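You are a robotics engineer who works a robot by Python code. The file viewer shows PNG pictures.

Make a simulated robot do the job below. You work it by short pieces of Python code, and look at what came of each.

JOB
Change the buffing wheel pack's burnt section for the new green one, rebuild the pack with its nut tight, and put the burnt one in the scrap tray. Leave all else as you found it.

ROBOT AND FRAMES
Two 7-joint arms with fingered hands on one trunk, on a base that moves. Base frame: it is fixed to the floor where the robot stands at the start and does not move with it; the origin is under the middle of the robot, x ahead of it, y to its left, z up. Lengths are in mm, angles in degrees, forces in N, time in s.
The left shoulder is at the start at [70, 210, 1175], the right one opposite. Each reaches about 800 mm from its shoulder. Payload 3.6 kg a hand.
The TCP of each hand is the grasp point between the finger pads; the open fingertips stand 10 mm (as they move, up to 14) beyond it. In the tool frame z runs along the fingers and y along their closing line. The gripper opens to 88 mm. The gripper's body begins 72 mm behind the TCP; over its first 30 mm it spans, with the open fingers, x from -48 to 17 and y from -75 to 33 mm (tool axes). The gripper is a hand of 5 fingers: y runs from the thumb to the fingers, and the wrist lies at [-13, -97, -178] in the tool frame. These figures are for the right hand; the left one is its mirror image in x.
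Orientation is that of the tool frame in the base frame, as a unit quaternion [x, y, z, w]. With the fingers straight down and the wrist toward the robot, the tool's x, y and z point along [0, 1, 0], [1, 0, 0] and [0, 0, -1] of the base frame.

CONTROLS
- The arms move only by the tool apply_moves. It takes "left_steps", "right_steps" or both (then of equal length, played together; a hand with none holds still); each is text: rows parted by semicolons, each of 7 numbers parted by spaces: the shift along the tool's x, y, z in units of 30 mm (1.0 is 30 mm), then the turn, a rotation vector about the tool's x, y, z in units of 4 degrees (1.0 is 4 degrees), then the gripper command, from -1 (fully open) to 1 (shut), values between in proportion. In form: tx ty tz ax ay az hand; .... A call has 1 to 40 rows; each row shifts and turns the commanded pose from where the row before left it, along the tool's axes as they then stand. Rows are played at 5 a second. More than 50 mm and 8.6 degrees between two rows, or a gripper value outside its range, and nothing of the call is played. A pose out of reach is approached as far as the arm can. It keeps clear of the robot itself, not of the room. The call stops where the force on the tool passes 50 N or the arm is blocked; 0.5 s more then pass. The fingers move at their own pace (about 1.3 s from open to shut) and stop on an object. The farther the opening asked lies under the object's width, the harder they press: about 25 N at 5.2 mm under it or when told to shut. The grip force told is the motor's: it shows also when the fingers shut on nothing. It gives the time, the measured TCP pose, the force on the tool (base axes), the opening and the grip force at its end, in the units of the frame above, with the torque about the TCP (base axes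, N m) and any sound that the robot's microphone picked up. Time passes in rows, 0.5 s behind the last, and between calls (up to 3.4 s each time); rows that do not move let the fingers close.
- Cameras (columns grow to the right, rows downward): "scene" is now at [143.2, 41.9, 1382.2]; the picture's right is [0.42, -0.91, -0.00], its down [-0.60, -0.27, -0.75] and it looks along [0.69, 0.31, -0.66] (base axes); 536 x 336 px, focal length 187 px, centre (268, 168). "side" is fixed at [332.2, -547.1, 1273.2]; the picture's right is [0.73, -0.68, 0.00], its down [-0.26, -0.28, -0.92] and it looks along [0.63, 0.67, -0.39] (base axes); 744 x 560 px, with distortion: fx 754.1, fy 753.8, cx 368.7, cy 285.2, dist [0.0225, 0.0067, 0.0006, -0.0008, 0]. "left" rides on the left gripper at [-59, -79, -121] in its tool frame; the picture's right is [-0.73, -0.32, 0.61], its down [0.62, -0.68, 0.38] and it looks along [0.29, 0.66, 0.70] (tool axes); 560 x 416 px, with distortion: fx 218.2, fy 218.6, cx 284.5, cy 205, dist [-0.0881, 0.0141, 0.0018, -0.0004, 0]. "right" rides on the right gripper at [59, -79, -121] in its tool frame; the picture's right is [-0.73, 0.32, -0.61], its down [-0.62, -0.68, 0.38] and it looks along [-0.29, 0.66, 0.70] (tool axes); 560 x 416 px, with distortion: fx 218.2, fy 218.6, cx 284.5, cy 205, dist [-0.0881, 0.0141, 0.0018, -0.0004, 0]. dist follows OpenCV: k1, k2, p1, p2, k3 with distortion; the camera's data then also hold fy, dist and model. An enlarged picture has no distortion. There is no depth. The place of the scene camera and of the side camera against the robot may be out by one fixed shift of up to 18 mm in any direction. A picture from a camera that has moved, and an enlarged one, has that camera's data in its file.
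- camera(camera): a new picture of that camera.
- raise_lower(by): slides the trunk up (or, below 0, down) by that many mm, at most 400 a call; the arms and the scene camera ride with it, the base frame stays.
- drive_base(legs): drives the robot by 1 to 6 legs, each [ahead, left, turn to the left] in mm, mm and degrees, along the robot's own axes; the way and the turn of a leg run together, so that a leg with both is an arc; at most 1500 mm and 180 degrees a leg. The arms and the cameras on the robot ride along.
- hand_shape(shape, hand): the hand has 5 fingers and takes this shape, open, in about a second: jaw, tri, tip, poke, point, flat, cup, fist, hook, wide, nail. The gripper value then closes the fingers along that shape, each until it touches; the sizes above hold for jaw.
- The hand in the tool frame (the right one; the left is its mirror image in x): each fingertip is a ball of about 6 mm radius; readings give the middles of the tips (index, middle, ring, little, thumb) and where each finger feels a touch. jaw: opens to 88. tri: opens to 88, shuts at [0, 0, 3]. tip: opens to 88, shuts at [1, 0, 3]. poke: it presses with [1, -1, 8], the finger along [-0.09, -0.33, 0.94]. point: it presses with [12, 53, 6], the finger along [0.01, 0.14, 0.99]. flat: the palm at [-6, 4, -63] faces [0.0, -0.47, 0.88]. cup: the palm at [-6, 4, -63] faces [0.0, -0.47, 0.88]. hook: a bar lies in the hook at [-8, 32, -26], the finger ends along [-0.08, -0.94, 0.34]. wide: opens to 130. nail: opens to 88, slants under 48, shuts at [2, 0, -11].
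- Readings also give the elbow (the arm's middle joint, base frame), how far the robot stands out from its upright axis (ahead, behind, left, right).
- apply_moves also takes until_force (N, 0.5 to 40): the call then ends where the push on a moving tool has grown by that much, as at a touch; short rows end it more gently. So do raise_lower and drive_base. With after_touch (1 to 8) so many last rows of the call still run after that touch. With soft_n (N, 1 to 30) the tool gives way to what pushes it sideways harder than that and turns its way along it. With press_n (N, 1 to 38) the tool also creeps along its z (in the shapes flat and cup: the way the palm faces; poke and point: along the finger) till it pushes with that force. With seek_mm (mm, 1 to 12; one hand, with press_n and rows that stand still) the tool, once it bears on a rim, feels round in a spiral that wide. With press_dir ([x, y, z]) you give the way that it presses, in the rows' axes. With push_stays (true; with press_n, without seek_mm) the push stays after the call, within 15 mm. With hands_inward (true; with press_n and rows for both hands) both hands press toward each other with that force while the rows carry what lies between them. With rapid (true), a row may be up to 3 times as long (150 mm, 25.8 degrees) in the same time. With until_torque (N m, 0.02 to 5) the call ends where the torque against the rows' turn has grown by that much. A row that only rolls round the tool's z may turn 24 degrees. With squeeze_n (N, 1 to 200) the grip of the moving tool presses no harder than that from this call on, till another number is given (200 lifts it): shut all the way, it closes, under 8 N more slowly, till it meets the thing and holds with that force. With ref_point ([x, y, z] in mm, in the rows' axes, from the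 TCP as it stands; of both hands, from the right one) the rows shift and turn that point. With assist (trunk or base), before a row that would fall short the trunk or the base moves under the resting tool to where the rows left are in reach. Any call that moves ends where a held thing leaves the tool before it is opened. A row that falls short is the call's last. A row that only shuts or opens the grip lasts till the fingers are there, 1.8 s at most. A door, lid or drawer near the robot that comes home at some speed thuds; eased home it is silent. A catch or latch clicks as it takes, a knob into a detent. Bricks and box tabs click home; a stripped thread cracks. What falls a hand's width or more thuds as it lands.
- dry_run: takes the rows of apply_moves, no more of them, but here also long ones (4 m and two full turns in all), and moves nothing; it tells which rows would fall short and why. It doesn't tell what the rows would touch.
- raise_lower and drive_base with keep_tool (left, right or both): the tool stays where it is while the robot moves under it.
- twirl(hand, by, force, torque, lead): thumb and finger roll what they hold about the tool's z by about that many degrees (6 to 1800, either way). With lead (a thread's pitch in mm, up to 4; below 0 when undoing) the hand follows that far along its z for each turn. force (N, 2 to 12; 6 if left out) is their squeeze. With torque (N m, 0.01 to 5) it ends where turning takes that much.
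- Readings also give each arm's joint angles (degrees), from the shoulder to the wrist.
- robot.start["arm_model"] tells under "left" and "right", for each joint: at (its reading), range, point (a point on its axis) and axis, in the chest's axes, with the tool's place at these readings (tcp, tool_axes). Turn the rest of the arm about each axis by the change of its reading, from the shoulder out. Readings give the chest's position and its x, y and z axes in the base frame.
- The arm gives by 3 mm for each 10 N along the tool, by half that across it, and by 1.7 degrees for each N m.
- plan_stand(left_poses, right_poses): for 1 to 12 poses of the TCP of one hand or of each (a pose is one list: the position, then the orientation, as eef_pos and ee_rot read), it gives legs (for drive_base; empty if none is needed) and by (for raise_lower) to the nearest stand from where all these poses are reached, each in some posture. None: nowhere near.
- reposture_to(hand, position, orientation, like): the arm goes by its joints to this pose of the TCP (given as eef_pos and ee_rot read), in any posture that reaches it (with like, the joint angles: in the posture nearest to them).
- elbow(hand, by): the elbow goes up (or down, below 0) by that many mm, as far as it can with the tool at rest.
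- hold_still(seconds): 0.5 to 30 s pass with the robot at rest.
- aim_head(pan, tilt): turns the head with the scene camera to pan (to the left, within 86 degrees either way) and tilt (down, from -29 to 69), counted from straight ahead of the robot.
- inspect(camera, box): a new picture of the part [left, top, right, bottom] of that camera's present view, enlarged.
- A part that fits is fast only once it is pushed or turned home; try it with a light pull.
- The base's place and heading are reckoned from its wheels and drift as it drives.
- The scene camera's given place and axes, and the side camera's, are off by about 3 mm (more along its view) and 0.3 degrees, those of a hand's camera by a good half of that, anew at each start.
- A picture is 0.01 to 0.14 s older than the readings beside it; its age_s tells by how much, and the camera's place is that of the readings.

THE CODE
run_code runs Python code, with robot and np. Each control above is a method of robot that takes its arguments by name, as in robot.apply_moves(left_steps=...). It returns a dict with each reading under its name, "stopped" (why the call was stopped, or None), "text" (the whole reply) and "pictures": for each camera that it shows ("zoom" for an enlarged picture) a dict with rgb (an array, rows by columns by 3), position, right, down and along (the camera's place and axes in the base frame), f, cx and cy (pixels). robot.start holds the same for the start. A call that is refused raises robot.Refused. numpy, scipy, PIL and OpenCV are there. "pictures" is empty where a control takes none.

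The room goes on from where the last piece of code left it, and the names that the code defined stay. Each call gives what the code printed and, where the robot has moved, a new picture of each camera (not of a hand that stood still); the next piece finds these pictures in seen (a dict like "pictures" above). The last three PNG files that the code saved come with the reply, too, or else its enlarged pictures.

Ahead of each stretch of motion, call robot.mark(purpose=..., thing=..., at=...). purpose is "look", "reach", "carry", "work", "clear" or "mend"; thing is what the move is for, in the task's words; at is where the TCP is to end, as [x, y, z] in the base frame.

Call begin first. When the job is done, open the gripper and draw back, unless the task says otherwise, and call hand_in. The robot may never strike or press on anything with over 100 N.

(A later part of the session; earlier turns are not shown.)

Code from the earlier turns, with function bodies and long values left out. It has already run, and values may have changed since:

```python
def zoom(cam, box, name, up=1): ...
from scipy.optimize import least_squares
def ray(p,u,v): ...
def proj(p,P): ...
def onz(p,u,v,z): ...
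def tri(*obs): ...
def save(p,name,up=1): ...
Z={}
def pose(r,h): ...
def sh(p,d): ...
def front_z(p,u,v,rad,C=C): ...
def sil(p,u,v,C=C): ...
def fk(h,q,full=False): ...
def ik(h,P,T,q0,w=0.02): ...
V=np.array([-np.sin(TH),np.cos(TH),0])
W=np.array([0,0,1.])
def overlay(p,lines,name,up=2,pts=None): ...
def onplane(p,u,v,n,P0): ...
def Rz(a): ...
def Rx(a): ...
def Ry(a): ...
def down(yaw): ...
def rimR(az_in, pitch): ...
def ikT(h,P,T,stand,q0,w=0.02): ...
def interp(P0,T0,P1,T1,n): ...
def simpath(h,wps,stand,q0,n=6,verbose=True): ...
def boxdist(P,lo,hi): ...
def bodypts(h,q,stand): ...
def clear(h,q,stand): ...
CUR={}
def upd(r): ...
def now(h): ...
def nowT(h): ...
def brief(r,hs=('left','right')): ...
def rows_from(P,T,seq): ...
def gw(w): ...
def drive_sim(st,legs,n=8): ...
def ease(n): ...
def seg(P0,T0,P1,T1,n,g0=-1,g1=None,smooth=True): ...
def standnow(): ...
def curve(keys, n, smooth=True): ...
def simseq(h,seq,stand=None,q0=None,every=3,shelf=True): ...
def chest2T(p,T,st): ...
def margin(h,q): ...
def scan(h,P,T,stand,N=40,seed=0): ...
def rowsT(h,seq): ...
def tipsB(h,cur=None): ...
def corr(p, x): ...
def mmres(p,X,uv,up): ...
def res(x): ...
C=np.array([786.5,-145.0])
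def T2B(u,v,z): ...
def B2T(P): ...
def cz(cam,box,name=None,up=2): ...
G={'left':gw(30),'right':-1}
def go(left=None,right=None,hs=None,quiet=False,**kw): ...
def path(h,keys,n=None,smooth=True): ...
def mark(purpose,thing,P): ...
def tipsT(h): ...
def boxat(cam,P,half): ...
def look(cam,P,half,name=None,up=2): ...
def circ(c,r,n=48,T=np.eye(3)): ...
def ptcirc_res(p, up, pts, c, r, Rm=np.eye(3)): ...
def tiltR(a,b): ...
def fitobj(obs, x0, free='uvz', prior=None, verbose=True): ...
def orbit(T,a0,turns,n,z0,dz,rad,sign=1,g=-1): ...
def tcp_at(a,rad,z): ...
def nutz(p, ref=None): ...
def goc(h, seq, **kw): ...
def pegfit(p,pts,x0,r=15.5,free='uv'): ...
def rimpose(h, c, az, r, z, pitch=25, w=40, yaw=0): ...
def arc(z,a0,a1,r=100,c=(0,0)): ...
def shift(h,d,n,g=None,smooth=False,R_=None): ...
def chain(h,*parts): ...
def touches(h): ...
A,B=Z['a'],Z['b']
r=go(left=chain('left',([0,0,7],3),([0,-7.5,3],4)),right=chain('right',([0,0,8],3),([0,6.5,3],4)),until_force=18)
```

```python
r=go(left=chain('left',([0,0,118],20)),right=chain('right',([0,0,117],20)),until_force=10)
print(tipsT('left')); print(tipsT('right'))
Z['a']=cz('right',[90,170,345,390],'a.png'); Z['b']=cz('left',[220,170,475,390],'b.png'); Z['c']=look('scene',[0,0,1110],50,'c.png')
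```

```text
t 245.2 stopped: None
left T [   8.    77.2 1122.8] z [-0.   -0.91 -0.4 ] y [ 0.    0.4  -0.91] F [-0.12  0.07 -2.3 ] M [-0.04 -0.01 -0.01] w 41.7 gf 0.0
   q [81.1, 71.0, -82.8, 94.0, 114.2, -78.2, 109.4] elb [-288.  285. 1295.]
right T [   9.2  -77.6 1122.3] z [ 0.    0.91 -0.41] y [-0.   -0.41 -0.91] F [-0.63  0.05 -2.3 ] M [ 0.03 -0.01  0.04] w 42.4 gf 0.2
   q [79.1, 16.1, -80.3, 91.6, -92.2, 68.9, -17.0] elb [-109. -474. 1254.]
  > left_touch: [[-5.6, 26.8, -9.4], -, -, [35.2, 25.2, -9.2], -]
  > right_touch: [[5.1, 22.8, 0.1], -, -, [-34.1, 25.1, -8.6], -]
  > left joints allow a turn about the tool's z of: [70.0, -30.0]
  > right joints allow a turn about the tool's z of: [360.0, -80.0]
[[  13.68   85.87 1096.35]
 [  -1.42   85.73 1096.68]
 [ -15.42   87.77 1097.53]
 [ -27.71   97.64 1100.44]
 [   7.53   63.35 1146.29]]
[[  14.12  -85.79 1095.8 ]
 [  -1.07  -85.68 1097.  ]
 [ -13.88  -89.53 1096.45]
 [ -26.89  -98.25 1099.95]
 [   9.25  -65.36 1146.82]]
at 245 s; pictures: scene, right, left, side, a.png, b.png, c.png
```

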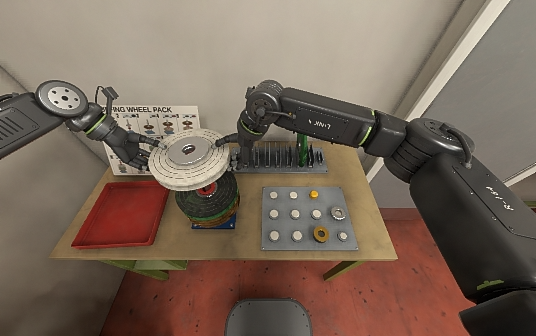

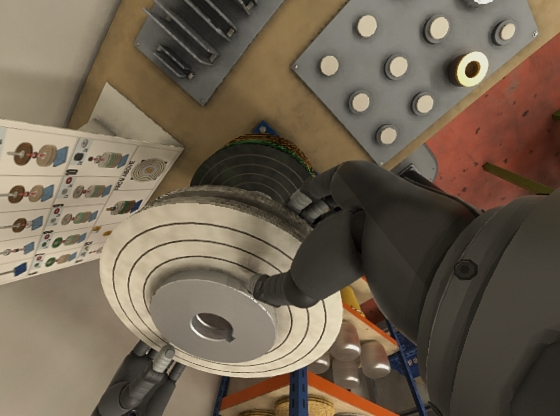

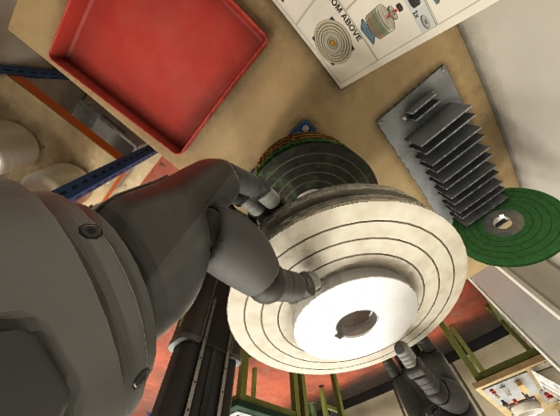

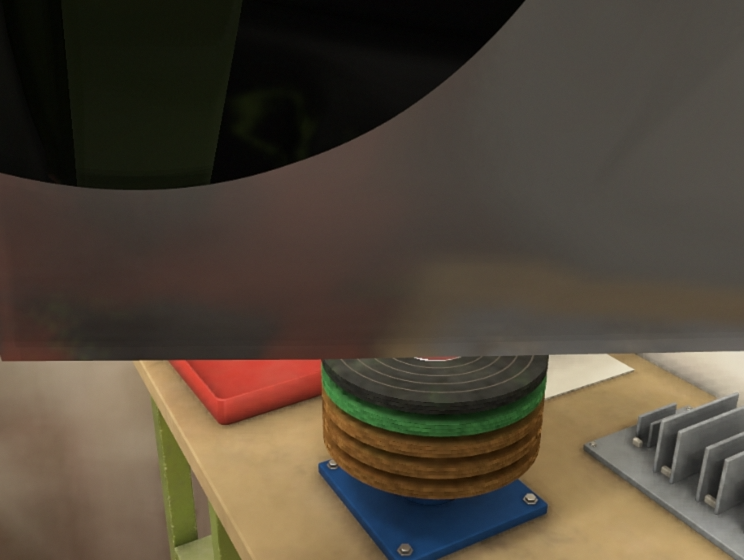

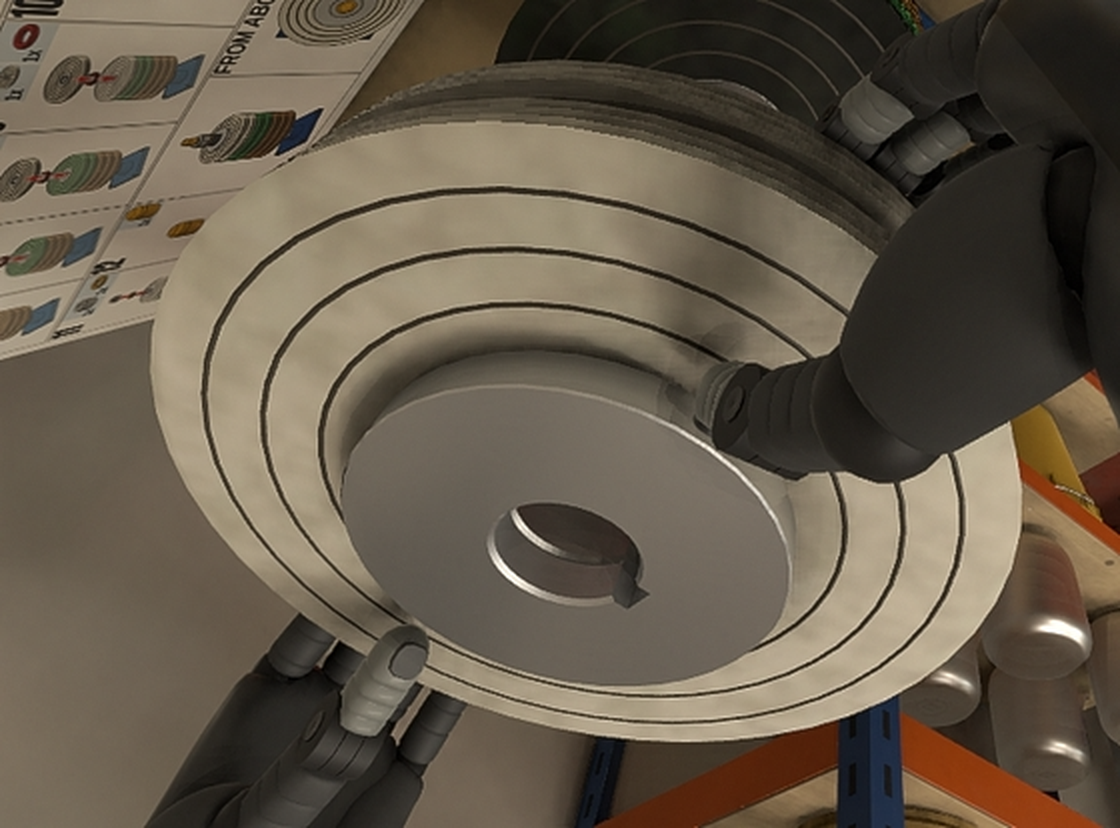

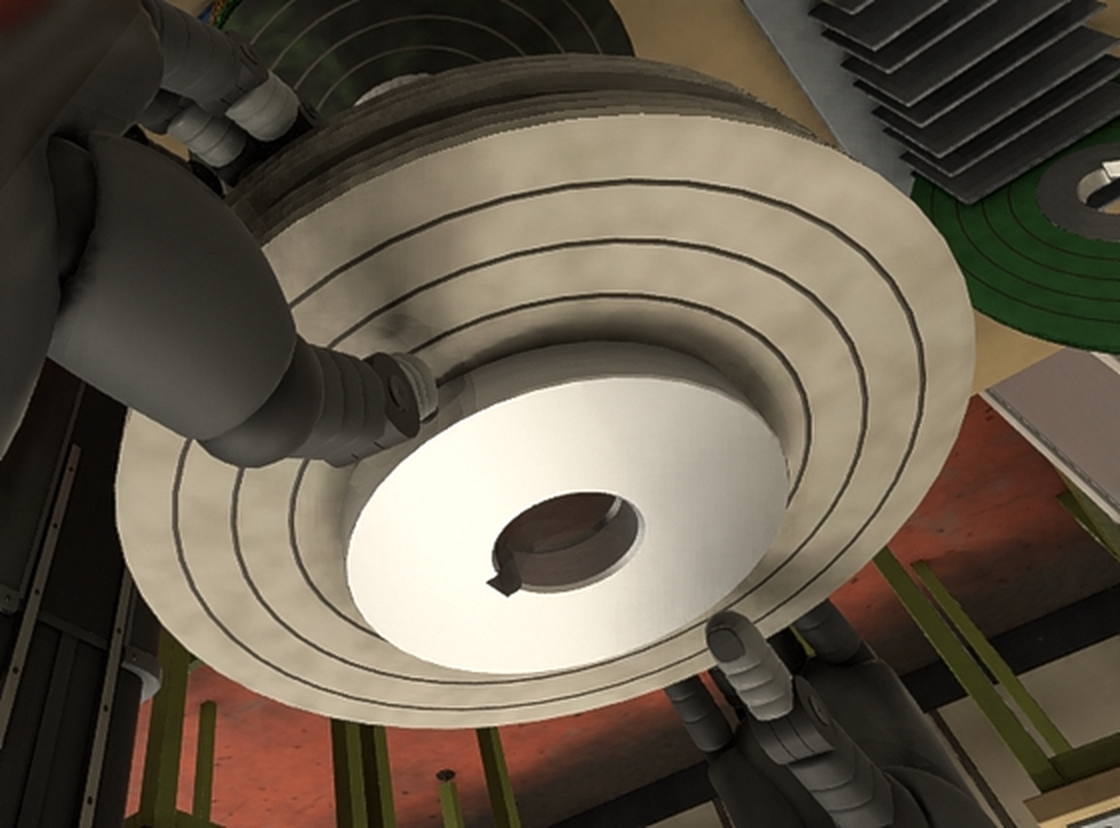

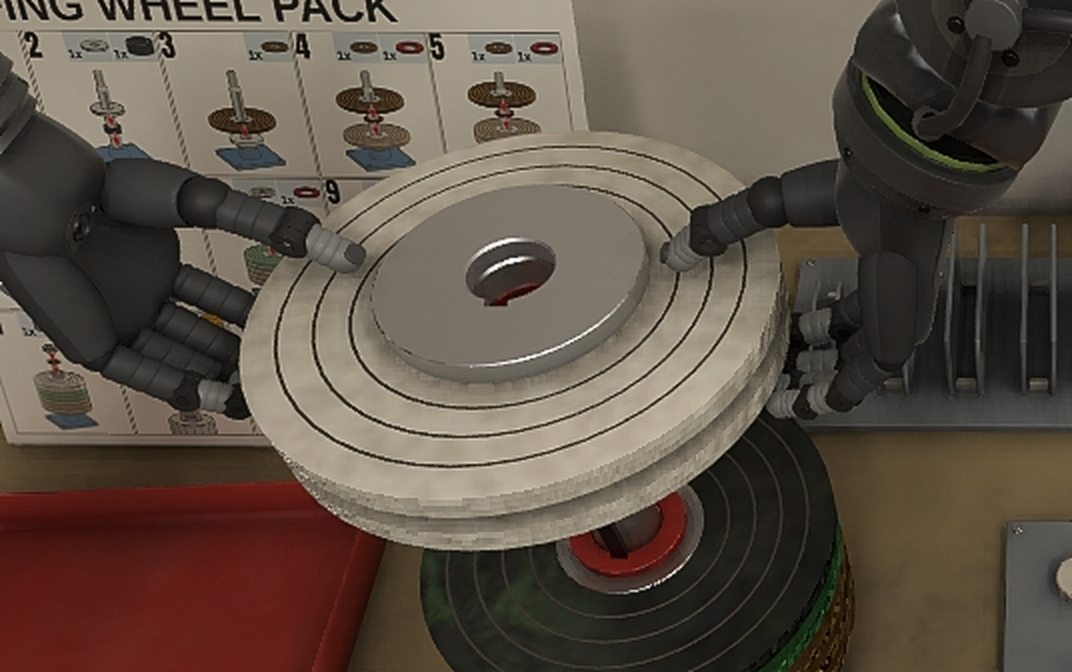

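```python
A,B,S_=Z['a'],Z['b'],Z['c']
obsA=[(A,2,[(152,345),(190,235),(300,158),(470,123),(640,145),(800,215),(1022,480),(985,625),(850,715),(690,742),(500,712),(230,540)],100,-12.2),(A,2,[(343,490),(400,410),(510,384),(650,415),(760,490),(792,575),(740,660),(620,685),(470,650),(370,560)],49.7,0)]
obsB=[(B,2,[(115,490),(160,615),(300,702),(470,727),(660,690),(880,560),(975,335),(925,215),(800,135),(640,115),(440,157),(290,230)],100,-12.2),(B,2,[(347,560),(400,650),(520,673),(680,632),(775,535),(785,465),(720,392),(620,376),(480,410),(380,490)],49.7,0)]
obsS=[(S_,2,[(241,370),(290,460),(440,517),(620,470),(750,355),(780,265),(700,160),(570,131),(400,175)],100,-12.2),(S_,2,[(372,300),(400,345),(480,366),(590,335),(645,255),(620,205),(550,185),(440,215)],49.7,0)]
xa=fitobj(obsA,[0,0,1146],'uvzab'); xb=fitobj(obsB,[0,0,1146],'uvzab'); xs=fitobj(obsS,[0,0,1146],'uvzab')
xx=fitobj(obsA+obsB+obsS,[0,0,1146],'uvzab')
Z['g']=cz('left',[470,195,540,247],'a.png')
```

```text
fit [   3.54    1.33 1148.01   -0.07    2.77] rms 0.83
fit [   2.12   -1.68 1144.58   -0.06    2.37] rms 0.6
fit [   0.73   -1.33 1147.78    0.09    1.56] rms 1.3
fit [   2.41    0.62 1146.82    0.6     1.91] rms 1.46
at 245 s; pictures: a.png
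```

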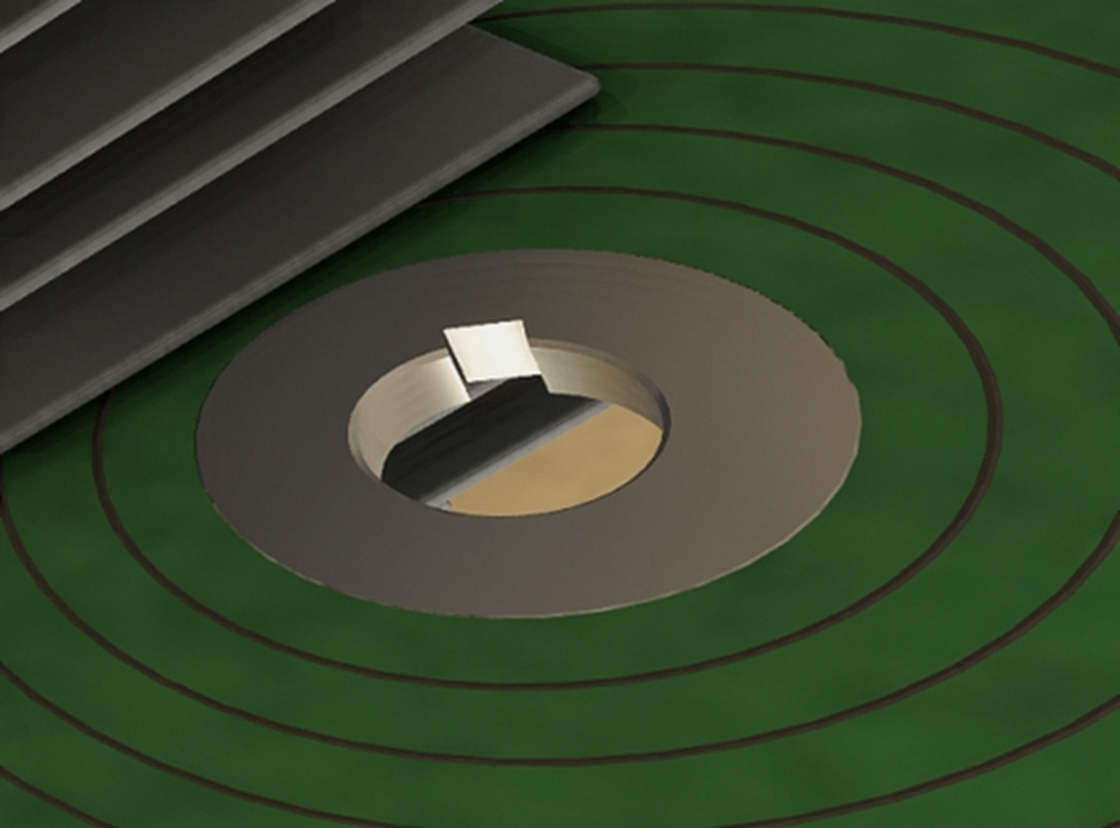

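```python
def both(obj0,keys,n=None,smooth=True,gl=None,gr=None):
    # carry both hands rigidly with an object frame; keys: (position, rotation)
    seq=curve([(np.array(obj0[0],float),obj0[1],0)]+[(np.array(p,float),R_,0) for p,R_ in keys],n,smooth)
    out={}
    for h,g in (('left',gl),('right',gr)):
        P,T=nowT(h); p=obj0[1].T@(P-obj0[0]); t=obj0[1].T@T
        out[h]=[(a+b@p,b@t,G[h] if g is None else g) for a,b,_ in seq]
    return out['left'],out['right']
obj=(np.array([0.5,0,1102.5]),Ry(2.3))
sL,sR=both(obj,[([-55,-70,1104],Rz(-2)@Ry(1)),([-92,-230,1075],Rz(-6)),([-106,-360,950],Rz(-5)),([-108.5,-390.5,862],Rz(-4))],n=30)
simseq('left',sL,every=4); simseq('right',sR,every=5)
print(robot.dry_run(left_steps=rowsT('left',sL),right_steps=rowsT('right',sR))['text'])
# green keyway
g=Z['g']
hub=[(195,440),(250,330),(400,262),(560,249),(720,275),(830,345),(861,420),(800,540),(650,605),(520,618),(350,595),(230,520)]
Rg=Rx(-90)
def fitg(x): 
    Rm=Rx(-90+x[3]); return ptcirc_res(g,2,hub,[x[0],-343.2,x[1]],x[2],Rx(-90))
s=least_squares(lambda x: ptcirc_res(g,2,hub,[x[0],-343.2,x[1]],x[2],Rx(-90)),[257,912,35]); print(s.x,np.abs(s.fun).max())
k=[B2T(onplane(g,u/2,v/2,V,T2B(0,-343.2,0))) for u,v in [(443,328),(522,320)]]; m=(k[0]+k[1])/2
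print(k,np.linalg.norm(k[0]-k[1]),'keyway dir (u,z)',m[0]-s.x[0],m[2]-s.x[1],np.degrees(np.arctan2(m[2]-s.x[1],m[0]-s.x[0])))
```

```text
3 [ -26.   40. 1124.] err 0.0 q [ 81.  74. -83. 106. 112. -74. 116.] elb [-301.  292. 1293.] wr [ -38.  164. 1285.] 92
7 [ -56.  -28. 1122.] err 0.0 q [ 80.  71. -84. 118. 107. -68. 129.] elb [-289.  287. 1291.] wr [ -67.   96. 1283.] 106
11 [ -72. -108. 1109.] err 0.0 q [ 80.  61. -86. 123.  99. -63. 143.] elb [-242.  260. 1280.] wr [ -80.   17. 1268.] 159
15 [ -81. -178. 1085.] err 0.0 q [ 78.  49. -89. 123.  89. -60. 155.] elb [-195.  219. 1263.] wr [ -87.  -53. 1245.] 210
19 [ -88. -240. 1032.] err 0.0 q [ 73.  37. -93. 118.  77. -56. 164.] elb [-163.  167. 1229.] wr [ -96. -115. 1192.] 250
23 [ -93. -286.  967.] err 0.0 q [ 66.  27. -97. 109.  67. -51. 168.] elb [-153.  120. 1188.] wr [-101. -161. 1126.] 273
27 [ -96. -311.  896.] err 0.0 q [  59.   20. -100.   97.   61.  -45.  167.] elb [-161.   85. 1149.] wr [-106. -187. 1056.] 283
29 [ -96. -314.  883.] err 0.0 q [  57.   19. -101.   94.   61.  -44.  166.] elb [-163.   80. 1143.] wr [-107. -189. 1042.] 285
4 [ -40. -131. 1124.] err 0.0 q [ 78.  28. -81. 111. -96.  68.  -8.] elb [-132. -535. 1254.] wr [ -58. -253. 1285.] 
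9 [ -74. -223. 1116.] err 0.0 q [ 75.  48. -80. 127. -96.  66.  -9.] elb [-188. -622. 1255.] wr [-100. -344. 1277.] 
14 [ -93. -315. 1092.] err 0.0 q [ 70.  68. -80. 133. -93.  61. -22.] elb [-273. -688. 1264.] wr [-125. -436. 1253.] 
19 [-101. -394. 1032.] err 0.0 q [ 62.  79. -85. 127. -89.  52. -43.] elb [-334. -712. 1271.] wr [-132. -515. 1192.] 
24 [-105. -448.  949.] err 0.0 q [ 54.  80. -90. 114. -84.  42. -63.] elb [-342. -712. 1259.] wr [-134. -569. 1110.] 
29 [-106. -469.  882.] err 0.0 q [ 48.  74. -92. 102. -79.  36. -76.] elb [-327. -702. 1231.] wr [-134. -590. 1043.] 
every row is in reach
left fingertips at the last pose, as now bent (base frame): [[628.0, -422.0, 856.0], [615.0, -418.0, 856.0], [601.0, -411.0, 856.0], [593.0, -397.0, 858.0], [615.0, -441.0, 906.0]]
right fingertips at the last pose, as now bent (base frame): [[575.0, -585.0, 857.0], [561.0, -580.0, 857.0], [547.0, -579.0, 857.0], [532.0, -584.0, 859.0], [575.0, -562.0, 908.0]]
[257.24 907.54  35.79] 1.119024164814394
[array([ 266.43, -343.2 ,  888.23]), array([ 273.16, -343.2 ,  893.84])] 8.768298612485092 keyway dir (u,z) 12.553503716294586 -16.505088928866257 -52.74396833596679
at 245 s; pictures: scene, side
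```

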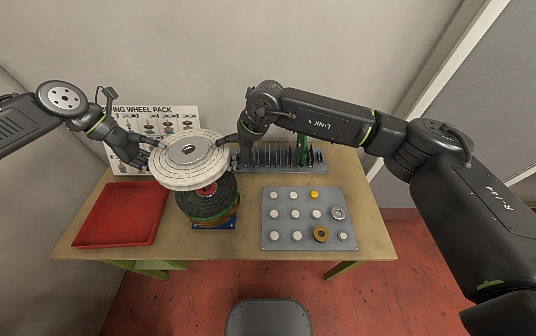

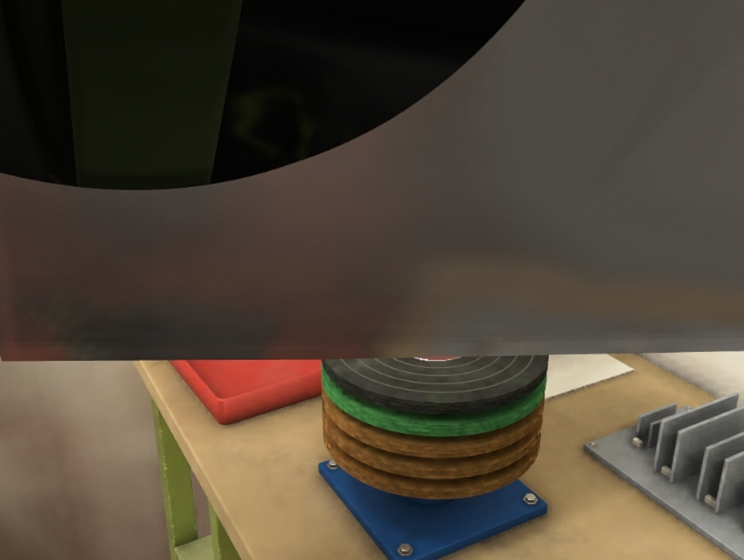

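```python
mark('carry','upper white sections onto the sleeve on the stand',[-106,-469,865])
r=go(left=sL,right=sR)
print(tipsT('left')); print(tipsT('right'))
Z['a']=cz('right',[90,170,345,390],'a.png'); Z['b']=cz('left',[220,170,475,390],'b.png'); Z['c']=look('scene',[-108,-390,880],42,'c.png')
```

```text
t 251.8 stopped: None
left T [ -92.2 -317.6  882.8] z [-0.05 -0.91 -0.4 ] y [ 0.07  0.4  -0.91] F [ 0.2   1.28 -2.  ] M [-0.   -0.03 -0.01] w 42.0 gf 0.0
   q [52.6, 19.9, -93.9, 94.7, 59.2, -48.9, 162.2] elb [-178.   78. 1122.]
right T [-105.4 -470.6  882.4] z [ 0.08  0.91 -0.41] y [ 0.   -0.41 -0.91] F [ 0.58 -1.51 -2.  ] M [ 0.    0.03 -0.01] w 42.4 gf 0.0
   q [46.0, 74.5, -89.4, 103.0, -79.7, 36.9, -74.7] elb [-334. -706. 1228.]
  > left_touch: [[-5.0, 21.8, 0.1], -, -, [35.3, 25.2, -11.1], -]
  > right_touch: [[5.8, 28.6, -9.8], -, [-21.3, 22.9, -1.8], [-34.8, 25.1, -7.6], -]
  > left joints allow a turn about the tool's z of: [90.0, -110.0]
  > right joints allow a turn about the tool's z of: [70.0, -30.0]
[[ -84.9  -309.46  856.58]
 [ -99.97 -308.48  856.33]
 [-113.81 -305.42  856.64]
 [-125.44 -294.66  859.07]
 [ -94.61 -331.3   906.26]]
[[-100.05 -479.14  856.1 ]
 [-115.24 -477.97  856.73]
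 [-128.26 -480.92  855.72]
 [-141.33 -488.96  857.31]
 [-105.36 -458.32  906.91]]
at 252 s; pictures: scene, right, left, side, a.png, b.png, c.png
```

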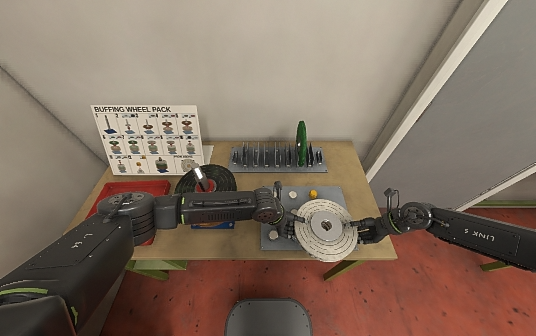

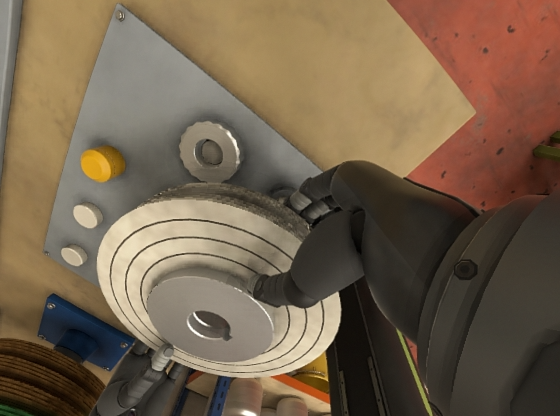

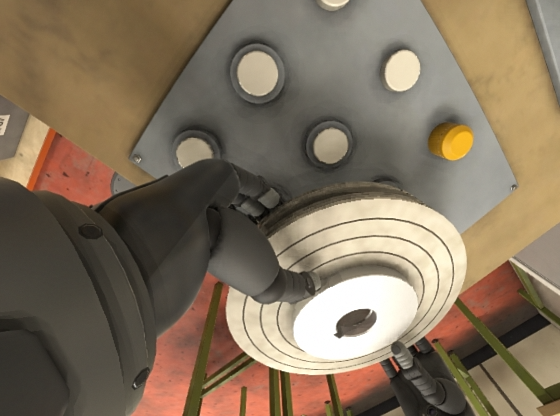

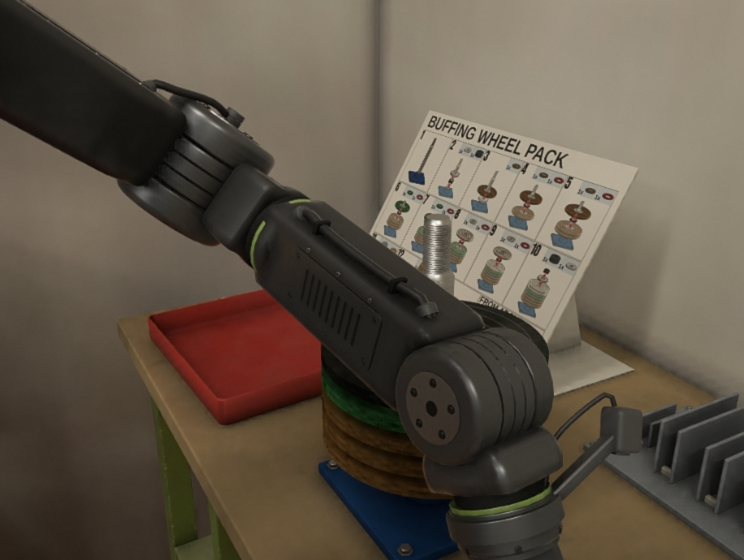

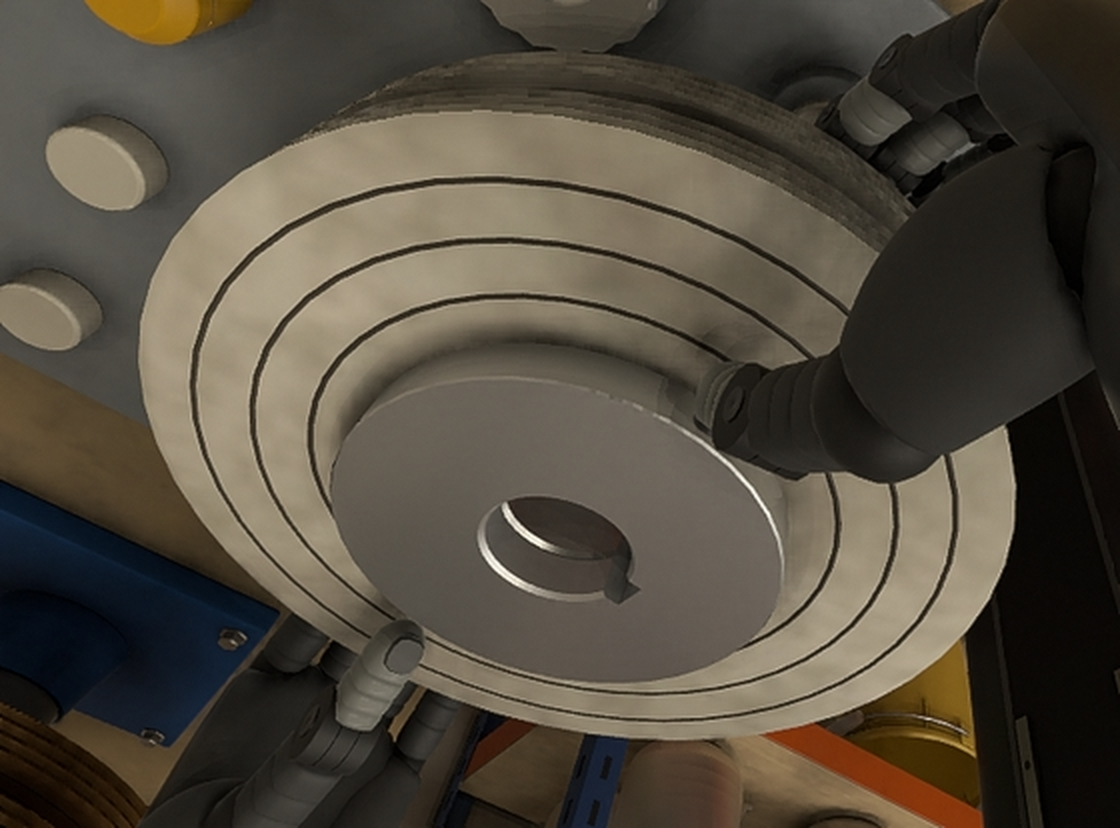

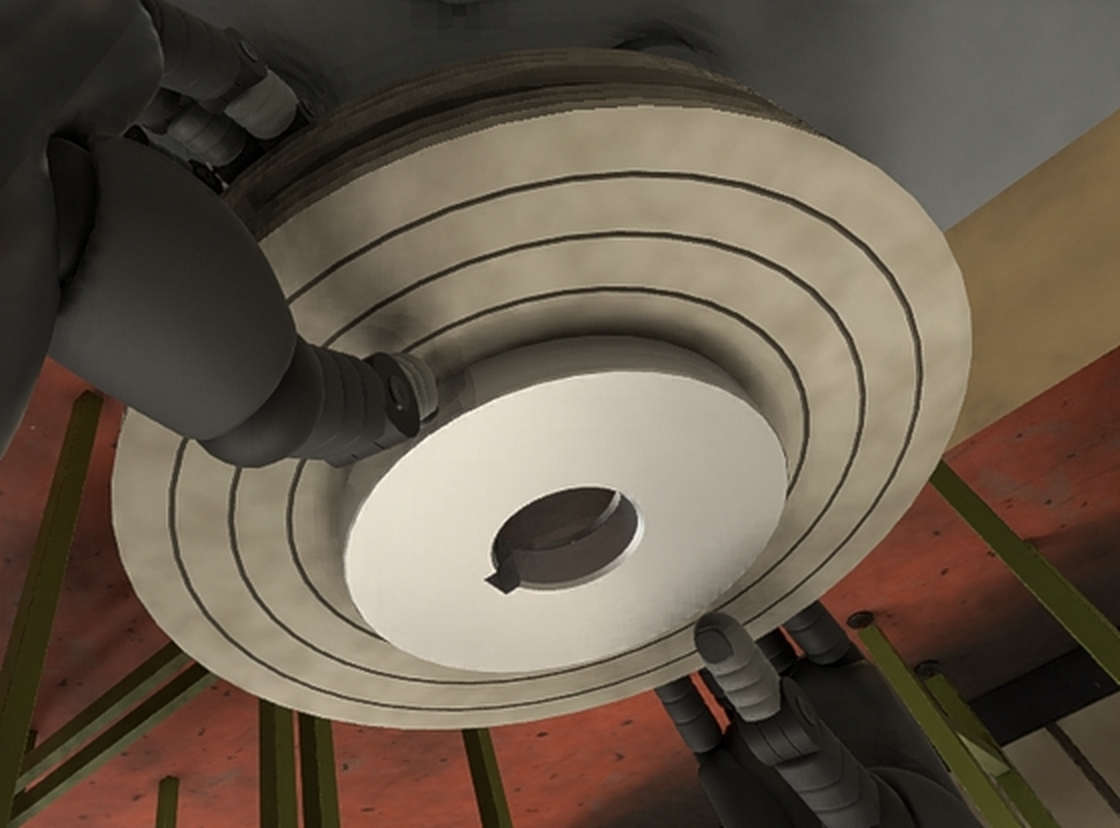

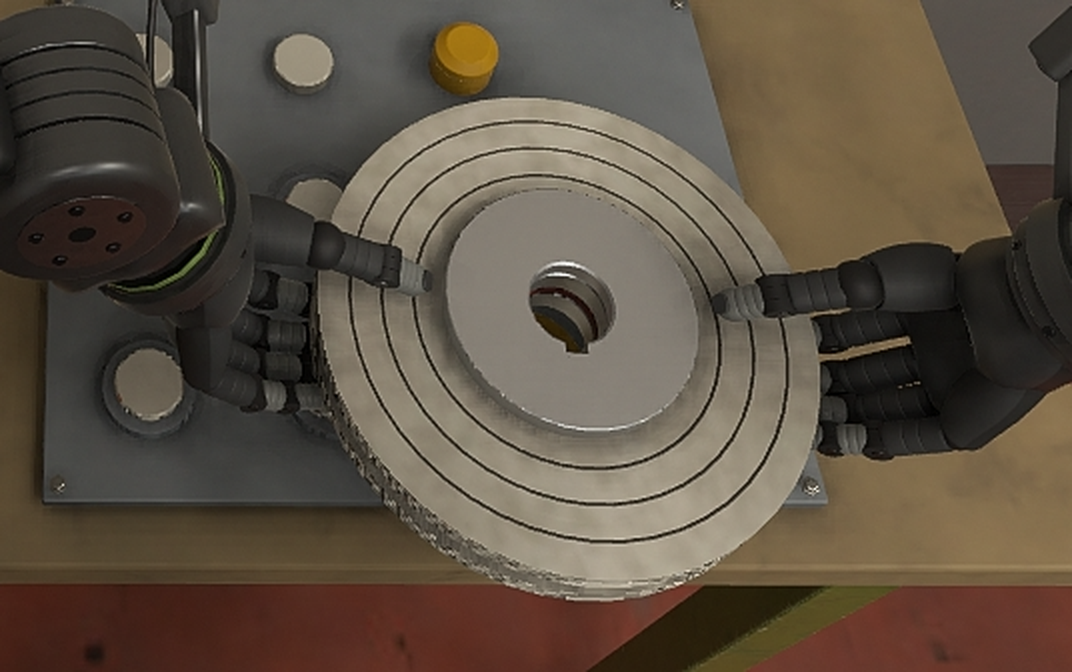

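```python
A,B=Z['a'],Z['b']
obsA=[(A,2,[(140,340),(190,215),(300,143),(470,110),(640,135),(800,210),(1016,485),(975,620),(850,710),(690,739),(500,712),(225,540)],100,-12.2),(A,2,[(331,490),(390,403),(500,375),(650,408),(755,490),(785,570),(735,655),(615,683),(465,648),(358,560)],49.7,0)]
x=fitobj(obsA,[-105,-392,906],'uvzab')
d=np.array([-108.7+3.0-x[0], -390.5+0.7-x[1],0]); print(d)
d=np.clip(d,-4,4)
r=go(left=chain('left',(d+[0,0,-10],3),([0,0,-14],7)),right=chain('right',(d+[0,0,-10],3),([0,0,-14],7)),until_force=7)
print(tipsT('left')); print(tipsT('right'))
Z['c']=look('scene',[-108,-390,870],42,'c.png')
```

```text
fit [-104.92 -393.5   907.76    0.24    0.81] rms 0.71
[-0.78  3.7   0.  ]
t 255.6 stopped: None
left T [ -93.3 -310.3  859.7] z [-0.05 -0.91 -0.4 ] y [ 0.06  0.4  -0.91] F [-0.46 -0.22  0.7 ] M [-0.03 -0.01  0.02] w 41.7 gf 0.0
   q [50.3, 20.0, -94.4, 91.7, 58.7, -46.4, 159.7] elb [-185.   83. 1114.]
right T [-106.7 -465.9  858.1] z [ 0.08  0.91 -0.41] y [ 0.   -0.41 -0.91] F [0.71 0.48 0.  ] M [0.01 0.02 0.01] w 41.9 gf 0.1
   q [43.9, 71.4, -89.9, 99.7, -79.8, 34.6, -75.9] elb [-321. -696. 1212.]
  > left joints allow a turn about the tool's z of: [90.0, -100.0]
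  > right joints allow a turn about the tool's z of: [70.0, -30.0]
[[ -86.89 -303.3   835.1 ]
 [-101.12 -301.26  833.24]
 [-114.97 -298.24  833.59]
 [-126.63 -287.52  836.04]
 [ -95.58 -324.04  883.17]]
[[-101.45 -474.43  831.79]
 [-115.36 -473.75  832.12]
 [-129.65 -476.24  831.45]
 [-143.6  -485.08  834.08]
 [-106.7  -453.6   882.61]]
at 256 s; pictures: scene, right, left, side, c.png
```

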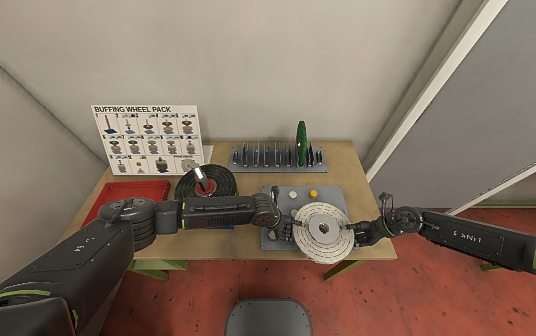

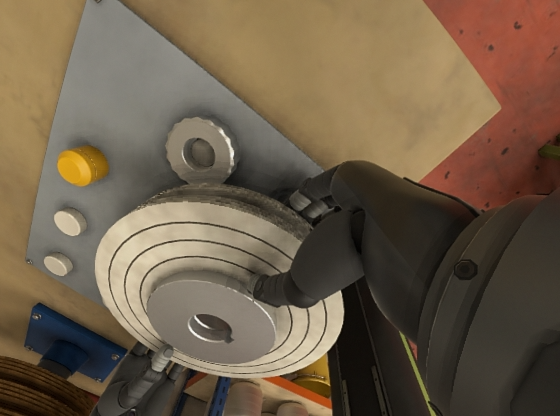

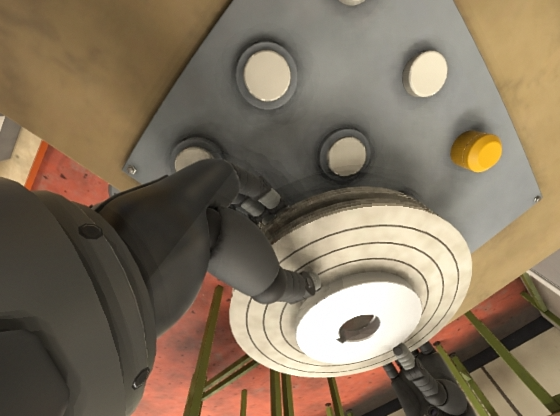

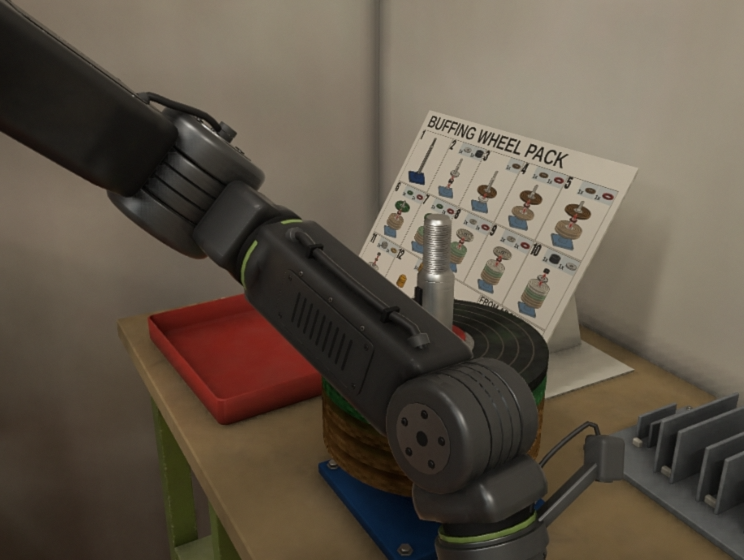

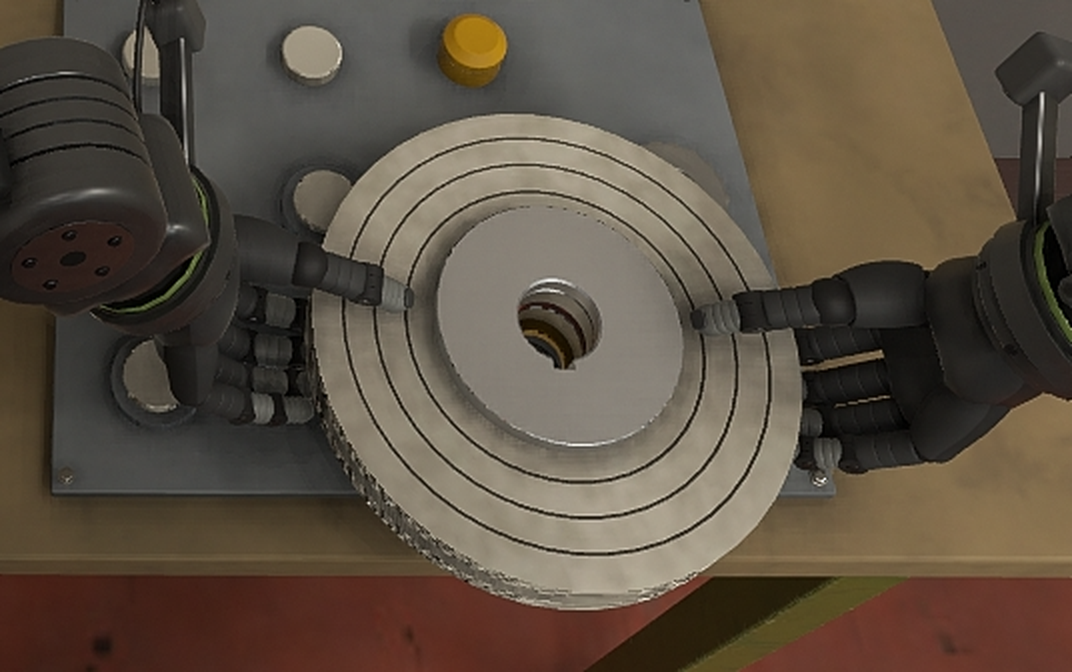

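```python
PARK={h:nowT(h) for h in ('left','right')}
def slant(h,az,beta):
    d=np.array([np.cos(np.radians(az)),np.sin(np.radians(az)),0]); b=np.radians(beta); sx=1 if h=='right' else -1
    z=d*np.sin(b)-W*np.cos(b); x=sx*(-d*np.cos(b)-W*np.sin(b)); return np.c_[x,np.cross(z,x),z]
SF=standnow()
for h,azs in (('right',(-45,-30,-15,0)),('left',(30,0,-30))):
    for az in azs:
        T=slant(h,az,58); print('--',h,az)
        pre=[('out',PARK[h][0]+[0,-35 if h=='right' else 35,0],PARK[h][1]),('up',[-80,-380,1000] if h=='right' else [-120,-150,1020],down(-20) if h=='right' else down(30))]
        q=simpath(h,pre,SF,CUR[h+'_joint angles'],verbose=False)
        simpath(h,[('mid',[-70,-150,1020] if h=='right' else [-110,-50,1020],down(az+70) if h=='right' else down(az-70)),('low',[0,0,972],T),('high',[0,0,1095],T),('seat',[-109,-227,824],T)],SF,q)
```

```text
-- right -45
right mid        err   0.0/ 0.0 q [ 102.   10. -123.  120. -138.   60.  -75.] elb [-108. -446. 1354.] wr [-152. -202. 1198.]
right low        err  28.1/28.1 q [  71.  -22. -115.   66. -163.   80. -135.] elb [-156. -275. 1204.] wr [-146.   -7. 1086.]
right high       err  31.9/31.3 q [ 101.  -22. -116.   82. -136.   80. -129.] elb [-139. -276. 1347.] wr [-147.  -14. 1216.]
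right seat       err  52.5/52.5 q [  69.   -9. -146.   87. -163.   80. -102.] elb [-138. -353. 1175.] wr [-208. -186.  945.]
-- right -30
right mid        err   0.0/ 0.0 q [ 106.   12. -127.  119. -140.   46.  -85.] elb [-113. -457. 1371.] wr [-136. -222. 1198.]
right low        err   8.5/ 8.5 q [  76.  -22. -121.   74. -163.   77. -133.] elb [-148. -277. 1225.] wr [-170.  -21. 1084.]
right high       err   3.2/ 2.0 q [  97.  -22. -115.   86. -146.   80. -134.] elb [-137. -275. 1329.] wr [-171.  -14. 1201.]
right seat       err  47.9/47.9 q [  75.  -10. -146.   96. -163.   80. -108.] elb [-129. -345. 1203.] wr [-223. -184.  977.]
-- right -15
right mid        err   0.0/ 0.0 q [ 111.   11. -133.  117. -142.   29.  -93.] elb [-118. -453. 1394.] wr [-115. -237. 1198.]
right low        err   4.1/ 4.1 q [  87.  -22. -132.   82. -163.   64. -125.] elb [-136. -279. 1271.] wr [-162.  -56. 1084.]
right high       err   0.0/ 0.0 q [ 103.  -17. -120.   95. -152.   67. -132.] elb [-129. -301. 1356.] wr [-164.  -56. 1200.]
right seat       err  64.7/64.7 q [  79.  -12. -146.  104. -163.   80. -112.] elb [-124. -333. 1228.] wr [-242. -183. 1005.]
-- right 0
right mid        err   0.0/ 0.0 q [ 115.    7. -140.  113. -147.   12.  -96.] elb [-125. -436. 1418.] wr [ -91. -245. 1198.]
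right low        err  14.2/14.2 q [  95.  -22. -135.   85. -163.   50. -124.] elb [-134. -281. 1310.] wr [-142.  -73. 1104.]
right high       err  11.8/ 0.0 q [ 116.  -18. -132.  100. -163.   49. -114.] elb [-148. -297. 1414.] wr [-144.  -97. 1200.]
right seat       err  86.9/86.9 q [  84.  -15. -146.  109. -163.   76. -118.] elb [-122. -322. 1253.] wr [-250. -185. 1029.]
-- left 30
left mid        err   4.2/ 0.0 q [ 115.   58. -146.  140.   30.  -36.   70.] elb [-243.  257. 1359.] wr [-176.   22. 1198.]
left low        err   0.0/ 0.0 q [  92.   45. -146.  124.  -23.  -67.   59.] elb [-185.  212. 1290.] wr [-173.   12. 1077.]
left high       err   0.0/ 0.0 q [ 116.   54. -146.  140.   -5.  -62.   47.] elb [-230.  245. 1367.] wr [-173.   12. 1200.]
left seat       err   0.0/ 0.0 q [  31.   14. -105.   93.  -39.  -79.   35.] elb [-262.   55. 1041.] wr [-282. -215.  929.]
-- left 0
left mid        err   1.4/ 0.0 q [ 117.   58. -146.  131.   82.  -19.   -4.] elb [-246.  258. 1364.] wr [-131.   45. 1198.]
left low        err   0.0/ 0.0 q [ 43.  71. -83. 117. -30. -10.  23.] elb [-321.  285. 1214.] wr [-144.   97. 1077.]
left high       err   0.0/ 0.0 q [  93.   79. -117.  131.   19.  -13.   -9.] elb [-329.  302. 1298.] wr [-144.   97. 1200.]
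left seat       err   0.0/ 0.0 q [  32.   29. -102.  100.  -48.  -44.   28.] elb [-266.  129. 1064.] wr [-253. -130.  929.]
-- left -30
left mid        err   0.0/ 0.0 q [  99.   60. -123.  120.  117.  -42.  -61.] elb [-238.  259. 1318.] wr [ -81.   43. 1198.]
left low        err   0.0/ 0.0 q [  51.   68.  -84.   99.  155.  -33. -171.] elb [-301.  279. 1218.] wr [ -76.  156. 1077.]
left high       err   0.0/ 0.0 q [  67.   77.  -84.  112.  144.  -36. -147.] elb [-323.  298. 1271.] wr [ -76.  156. 1200.]
left seat       err   0.0/ 0.0 q [  29.   36.  -87.   95.  128.   -1. -163.] elb [-284.  163. 1074.] wr [-185.  -71.  929.]
at 256 s; pictures: none, as the robot has not moved
```

```python
def pinchpose(c,az,beta=58):
    Tp=slant('left',az,beta); Rp=Rz(np.degrees(np.arctan2(5,64)))  # pinch frame in the tool frame
    T=Tp@Rp.T; return np.array(c,float)-T@np.array([-2.6,0,3.0]),T
AZS=14
hS=np.array([np.cos(np.radians(AZS)),np.sin(np.radians(AZS)),0])
Pp,Tp=pinchpose([0,0,980],AZS)
print((Tp@np.array([[-5,32,3],[0,-32,3],[9,32,3]]).T).T+Pp)
PL0,TL0=nowT('left'); oL=Rz(-4)@[0,34,1.5]
for mid in ([-135,-190,990],):
    sL=path('left',[(PL0+oL,TL0,G['left']),(PL0+oL+[-8,20,50],TL0,gw(50)),(np.array([-140,-140,1005]),Ry(-15)@Rx(-15)@down(20),gw(66)),(Pp-hS*75+[0,0,12],Tp,gw(68)),(Pp,Tp,gw(68))],n=38)
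    q=simseq('left',sL,every=2)
def packclear(h,q,ztop=965):
    B=bodypts(h,q,standnow()); rr=np.hypot(B[:,0],B[:,1])
    d1=np.hypot(np.maximum(0,rr-100),np.maximum(0,B[:,2]-ztop))-B[:,3]; d2=np.hypot(np.maximum(0,rr-16),np.maximum(0,B[:,2]-1080))-B[:,3]
    return int(d1.min()),int(d2.min())
q=np.array(CUR['left_joint angles']); out=[]
for p,t,g in sL:
    q=ikT('left',p,t,standnow(),q)[0]; out.append(packclear('left',q))
print(out)
```

```text
[[  7.81 -31.12 980.08]
 [ -7.72  31.16 980.08]
 [ 14.73 -28.28 991.92]]
1 [ -91. -283.  861.] err 0.0 q [ 51.  24. -94.  93.  61. -46. 157.] elb [-187.  103. 1119.] wr [-101. -158. 1020.] 273
3 [ -99. -255.  913.] err 0.0 q [ 55.  32. -93. 106.  61. -51. 161.] elb [-187.  141. 1145.] wr [-110. -132. 1073.] 255
5 [-108. -234.  938.] err 0.0 q [ 60.  34. -95. 116.  54. -60. 163.] elb [-180.  153. 1167.] wr [-130. -130. 1111.] 251
7 [-116. -216.  959.] err 0.0 q [ 64.  35. -98. 123.  48. -68. 162.] elb [-173.  157. 1186.] wr [-154. -131. 1139.] 252
9 [-124. -199.  976.] err 0.0 q [  68.   35. -101.  130.   41.  -77.  161.] elb [-165.  157. 1201.] wr [-181. -132. 1159.] 254
11 [-130. -184.  989.] err 0.0 q [  81.   31. -114.  135.   37.  -80.  166.] elb [-141.  140. 1252.] wr [-208. -132. 1169.] 267
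13 [-136. -169.  998.] err 4.7 q [  94.   24. -128.  139.   34.  -80.  171.] elb [-123.  110. 1311.] wr [-227. -126. 1172.] 280
14 [-138. -161. 1001.] err 9.6 q [  99.   22. -132.  141.   32.  -80.  171.] elb [-120.   99. 1332.] wr [-232. -120. 1173.] 284
15 [-139. -154. 1003.] err 14.6 q [ 103.   19. -137.  142.   29.  -80.  171.] elb [-119.   86. 1351.] wr [-235. -114. 1172.] 287
16 [-140. -146. 1005.] err 19.9 q [ 106.   16. -141.  143.   27.  -80.  171.] elb [-118.   72. 1368.] wr [-238. -108. 1171.] 289
17 [-140. -138. 1005.] err 24.5 q [ 109.   12. -145.  143.   25.  -80.  171.] elb [-119.   55. 1384.] wr [-239. -103. 1169.] 292
18 [-140. -131. 1005.] err 25.3 q [ 113.    6. -146.  143.   28.  -80.  171.] elb [-120.   22. 1401.] wr [-243. -111. 1171.] 293
19 [-139. -123. 1005.] err 30.4 q [ 116.   -1. -146.  143.   32.  -80.  171.] elb [-126.  -17. 1418.] wr [-249. -124. 1175.] 293
20 [-138. -116. 1005.] err 37.5 q [ 119.   -8. -146.  143.   36.  -80.  171.] elb [-137.  -55. 1431.] wr [-257. -134. 1175.] 293
21 [-137. -109. 1005.] err 45.0 q [ 122.  -16. -146.  143.   39.  -80.  171.] elb [-152.  -93. 1438.] wr [-266. -142. 1173.] 293
22 [-135. -102. 1004.] err 52.5 q [ 124.  -22. -146.  143.   41.  -80.  171.] elb [-168. -124. 1441.] wr [-275. -147. 1170.] 293
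23 [-132.  -95. 1004.] err 59.1 q [ 125.  -22. -146.  143.   41.  -80.  165.] elb [-169. -124. 1444.] wr [-273. -147. 1172.] 293
24 [-130.  -88. 1004.] err 65.9 q [ 125.  -22. -146.  143.   40.  -80.  158.] elb [-171. -124. 1447.] wr [-272. -147. 1173.] 293
25 [-126.  -81. 1003.] err 72.9 q [ 126.  -22. -146.  143.   39.  -80.  152.] elb [-172. -124. 1449.] wr [-270. -147. 1175.] 293
26 [-122.  -74. 1003.] err 80.1 q [ 126.  -22. -146.  143.   38.  -80.  146.] elb [-174. -124. 1452.] wr [-269. -147. 1176.] 293
27 [-118.  -67. 1002.] err 87.7 q [ 127.  -22. -146.  143.   37.  -80.  140.] elb [-175. -124. 1453.] wr [-268. -147. 1177.] 293
28 [-113.  -60. 1001.] err 95.5 q [ 127.  -22. -146.  143.   37.  -80.  134.] elb [-176. -124. 1455.] wr [-268. -147. 1178.] 293
29 [-107.  -52. 1000.] err 3.7 q [  80.   52. -140.  143.  -33.  -80.   71.] elb [-216.  236. 1249.] wr [-273.  -12. 1104.] 188
31 [-94. -38. 999.] err 0.0 q [  86.   55. -146.  141.  -38.  -72.   63.] elb [-226.  248. 1269.] wr [-262.   11. 1101.] 175
33 [-78. -22. 996.] err 0.0 q [  88.   61. -146.  138.  -42.  -60.   53.] elb [-250.  265. 1276.] wr [-246.   35. 1095.] 150
35 [-30.  -6. 989.] err 0.0 q [  91.   60. -144.  129.  -42.  -50.   56.] elb [-245.  263. 1285.] wr [-197.   53. 1087.] 155
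37 [ -1.  -0. 984.] err 0.0 q [  91.   58. -142.  123.  -41.  -47.   60.] elb [-237.  257. 1286.] wr [-169.   59. 1082.] 163
[(55, 86), (47, 82), (53, 78), (63, 78), (68, 86), (71, 95), (70, 106), (65, 117), (61, 129), (61, 138), (62, 136), (64, 134), (59, 132), (51, 125), (46, 118), (43, 110), (44, 100), (47, 92), (56, 94), (69, 101), (80, 108), (89, 116), (98, 123), (101, 124), (104, 127), (107, 130), (110, 134), (108, 139), (106, 145), (29, 73), (24, 71), (18, 68), (15, 64), (17, 59), (16, 46), (10, 24), (7, 4), (5, -1)]
at 256 s; pictures: none, as the robot has not moved
```

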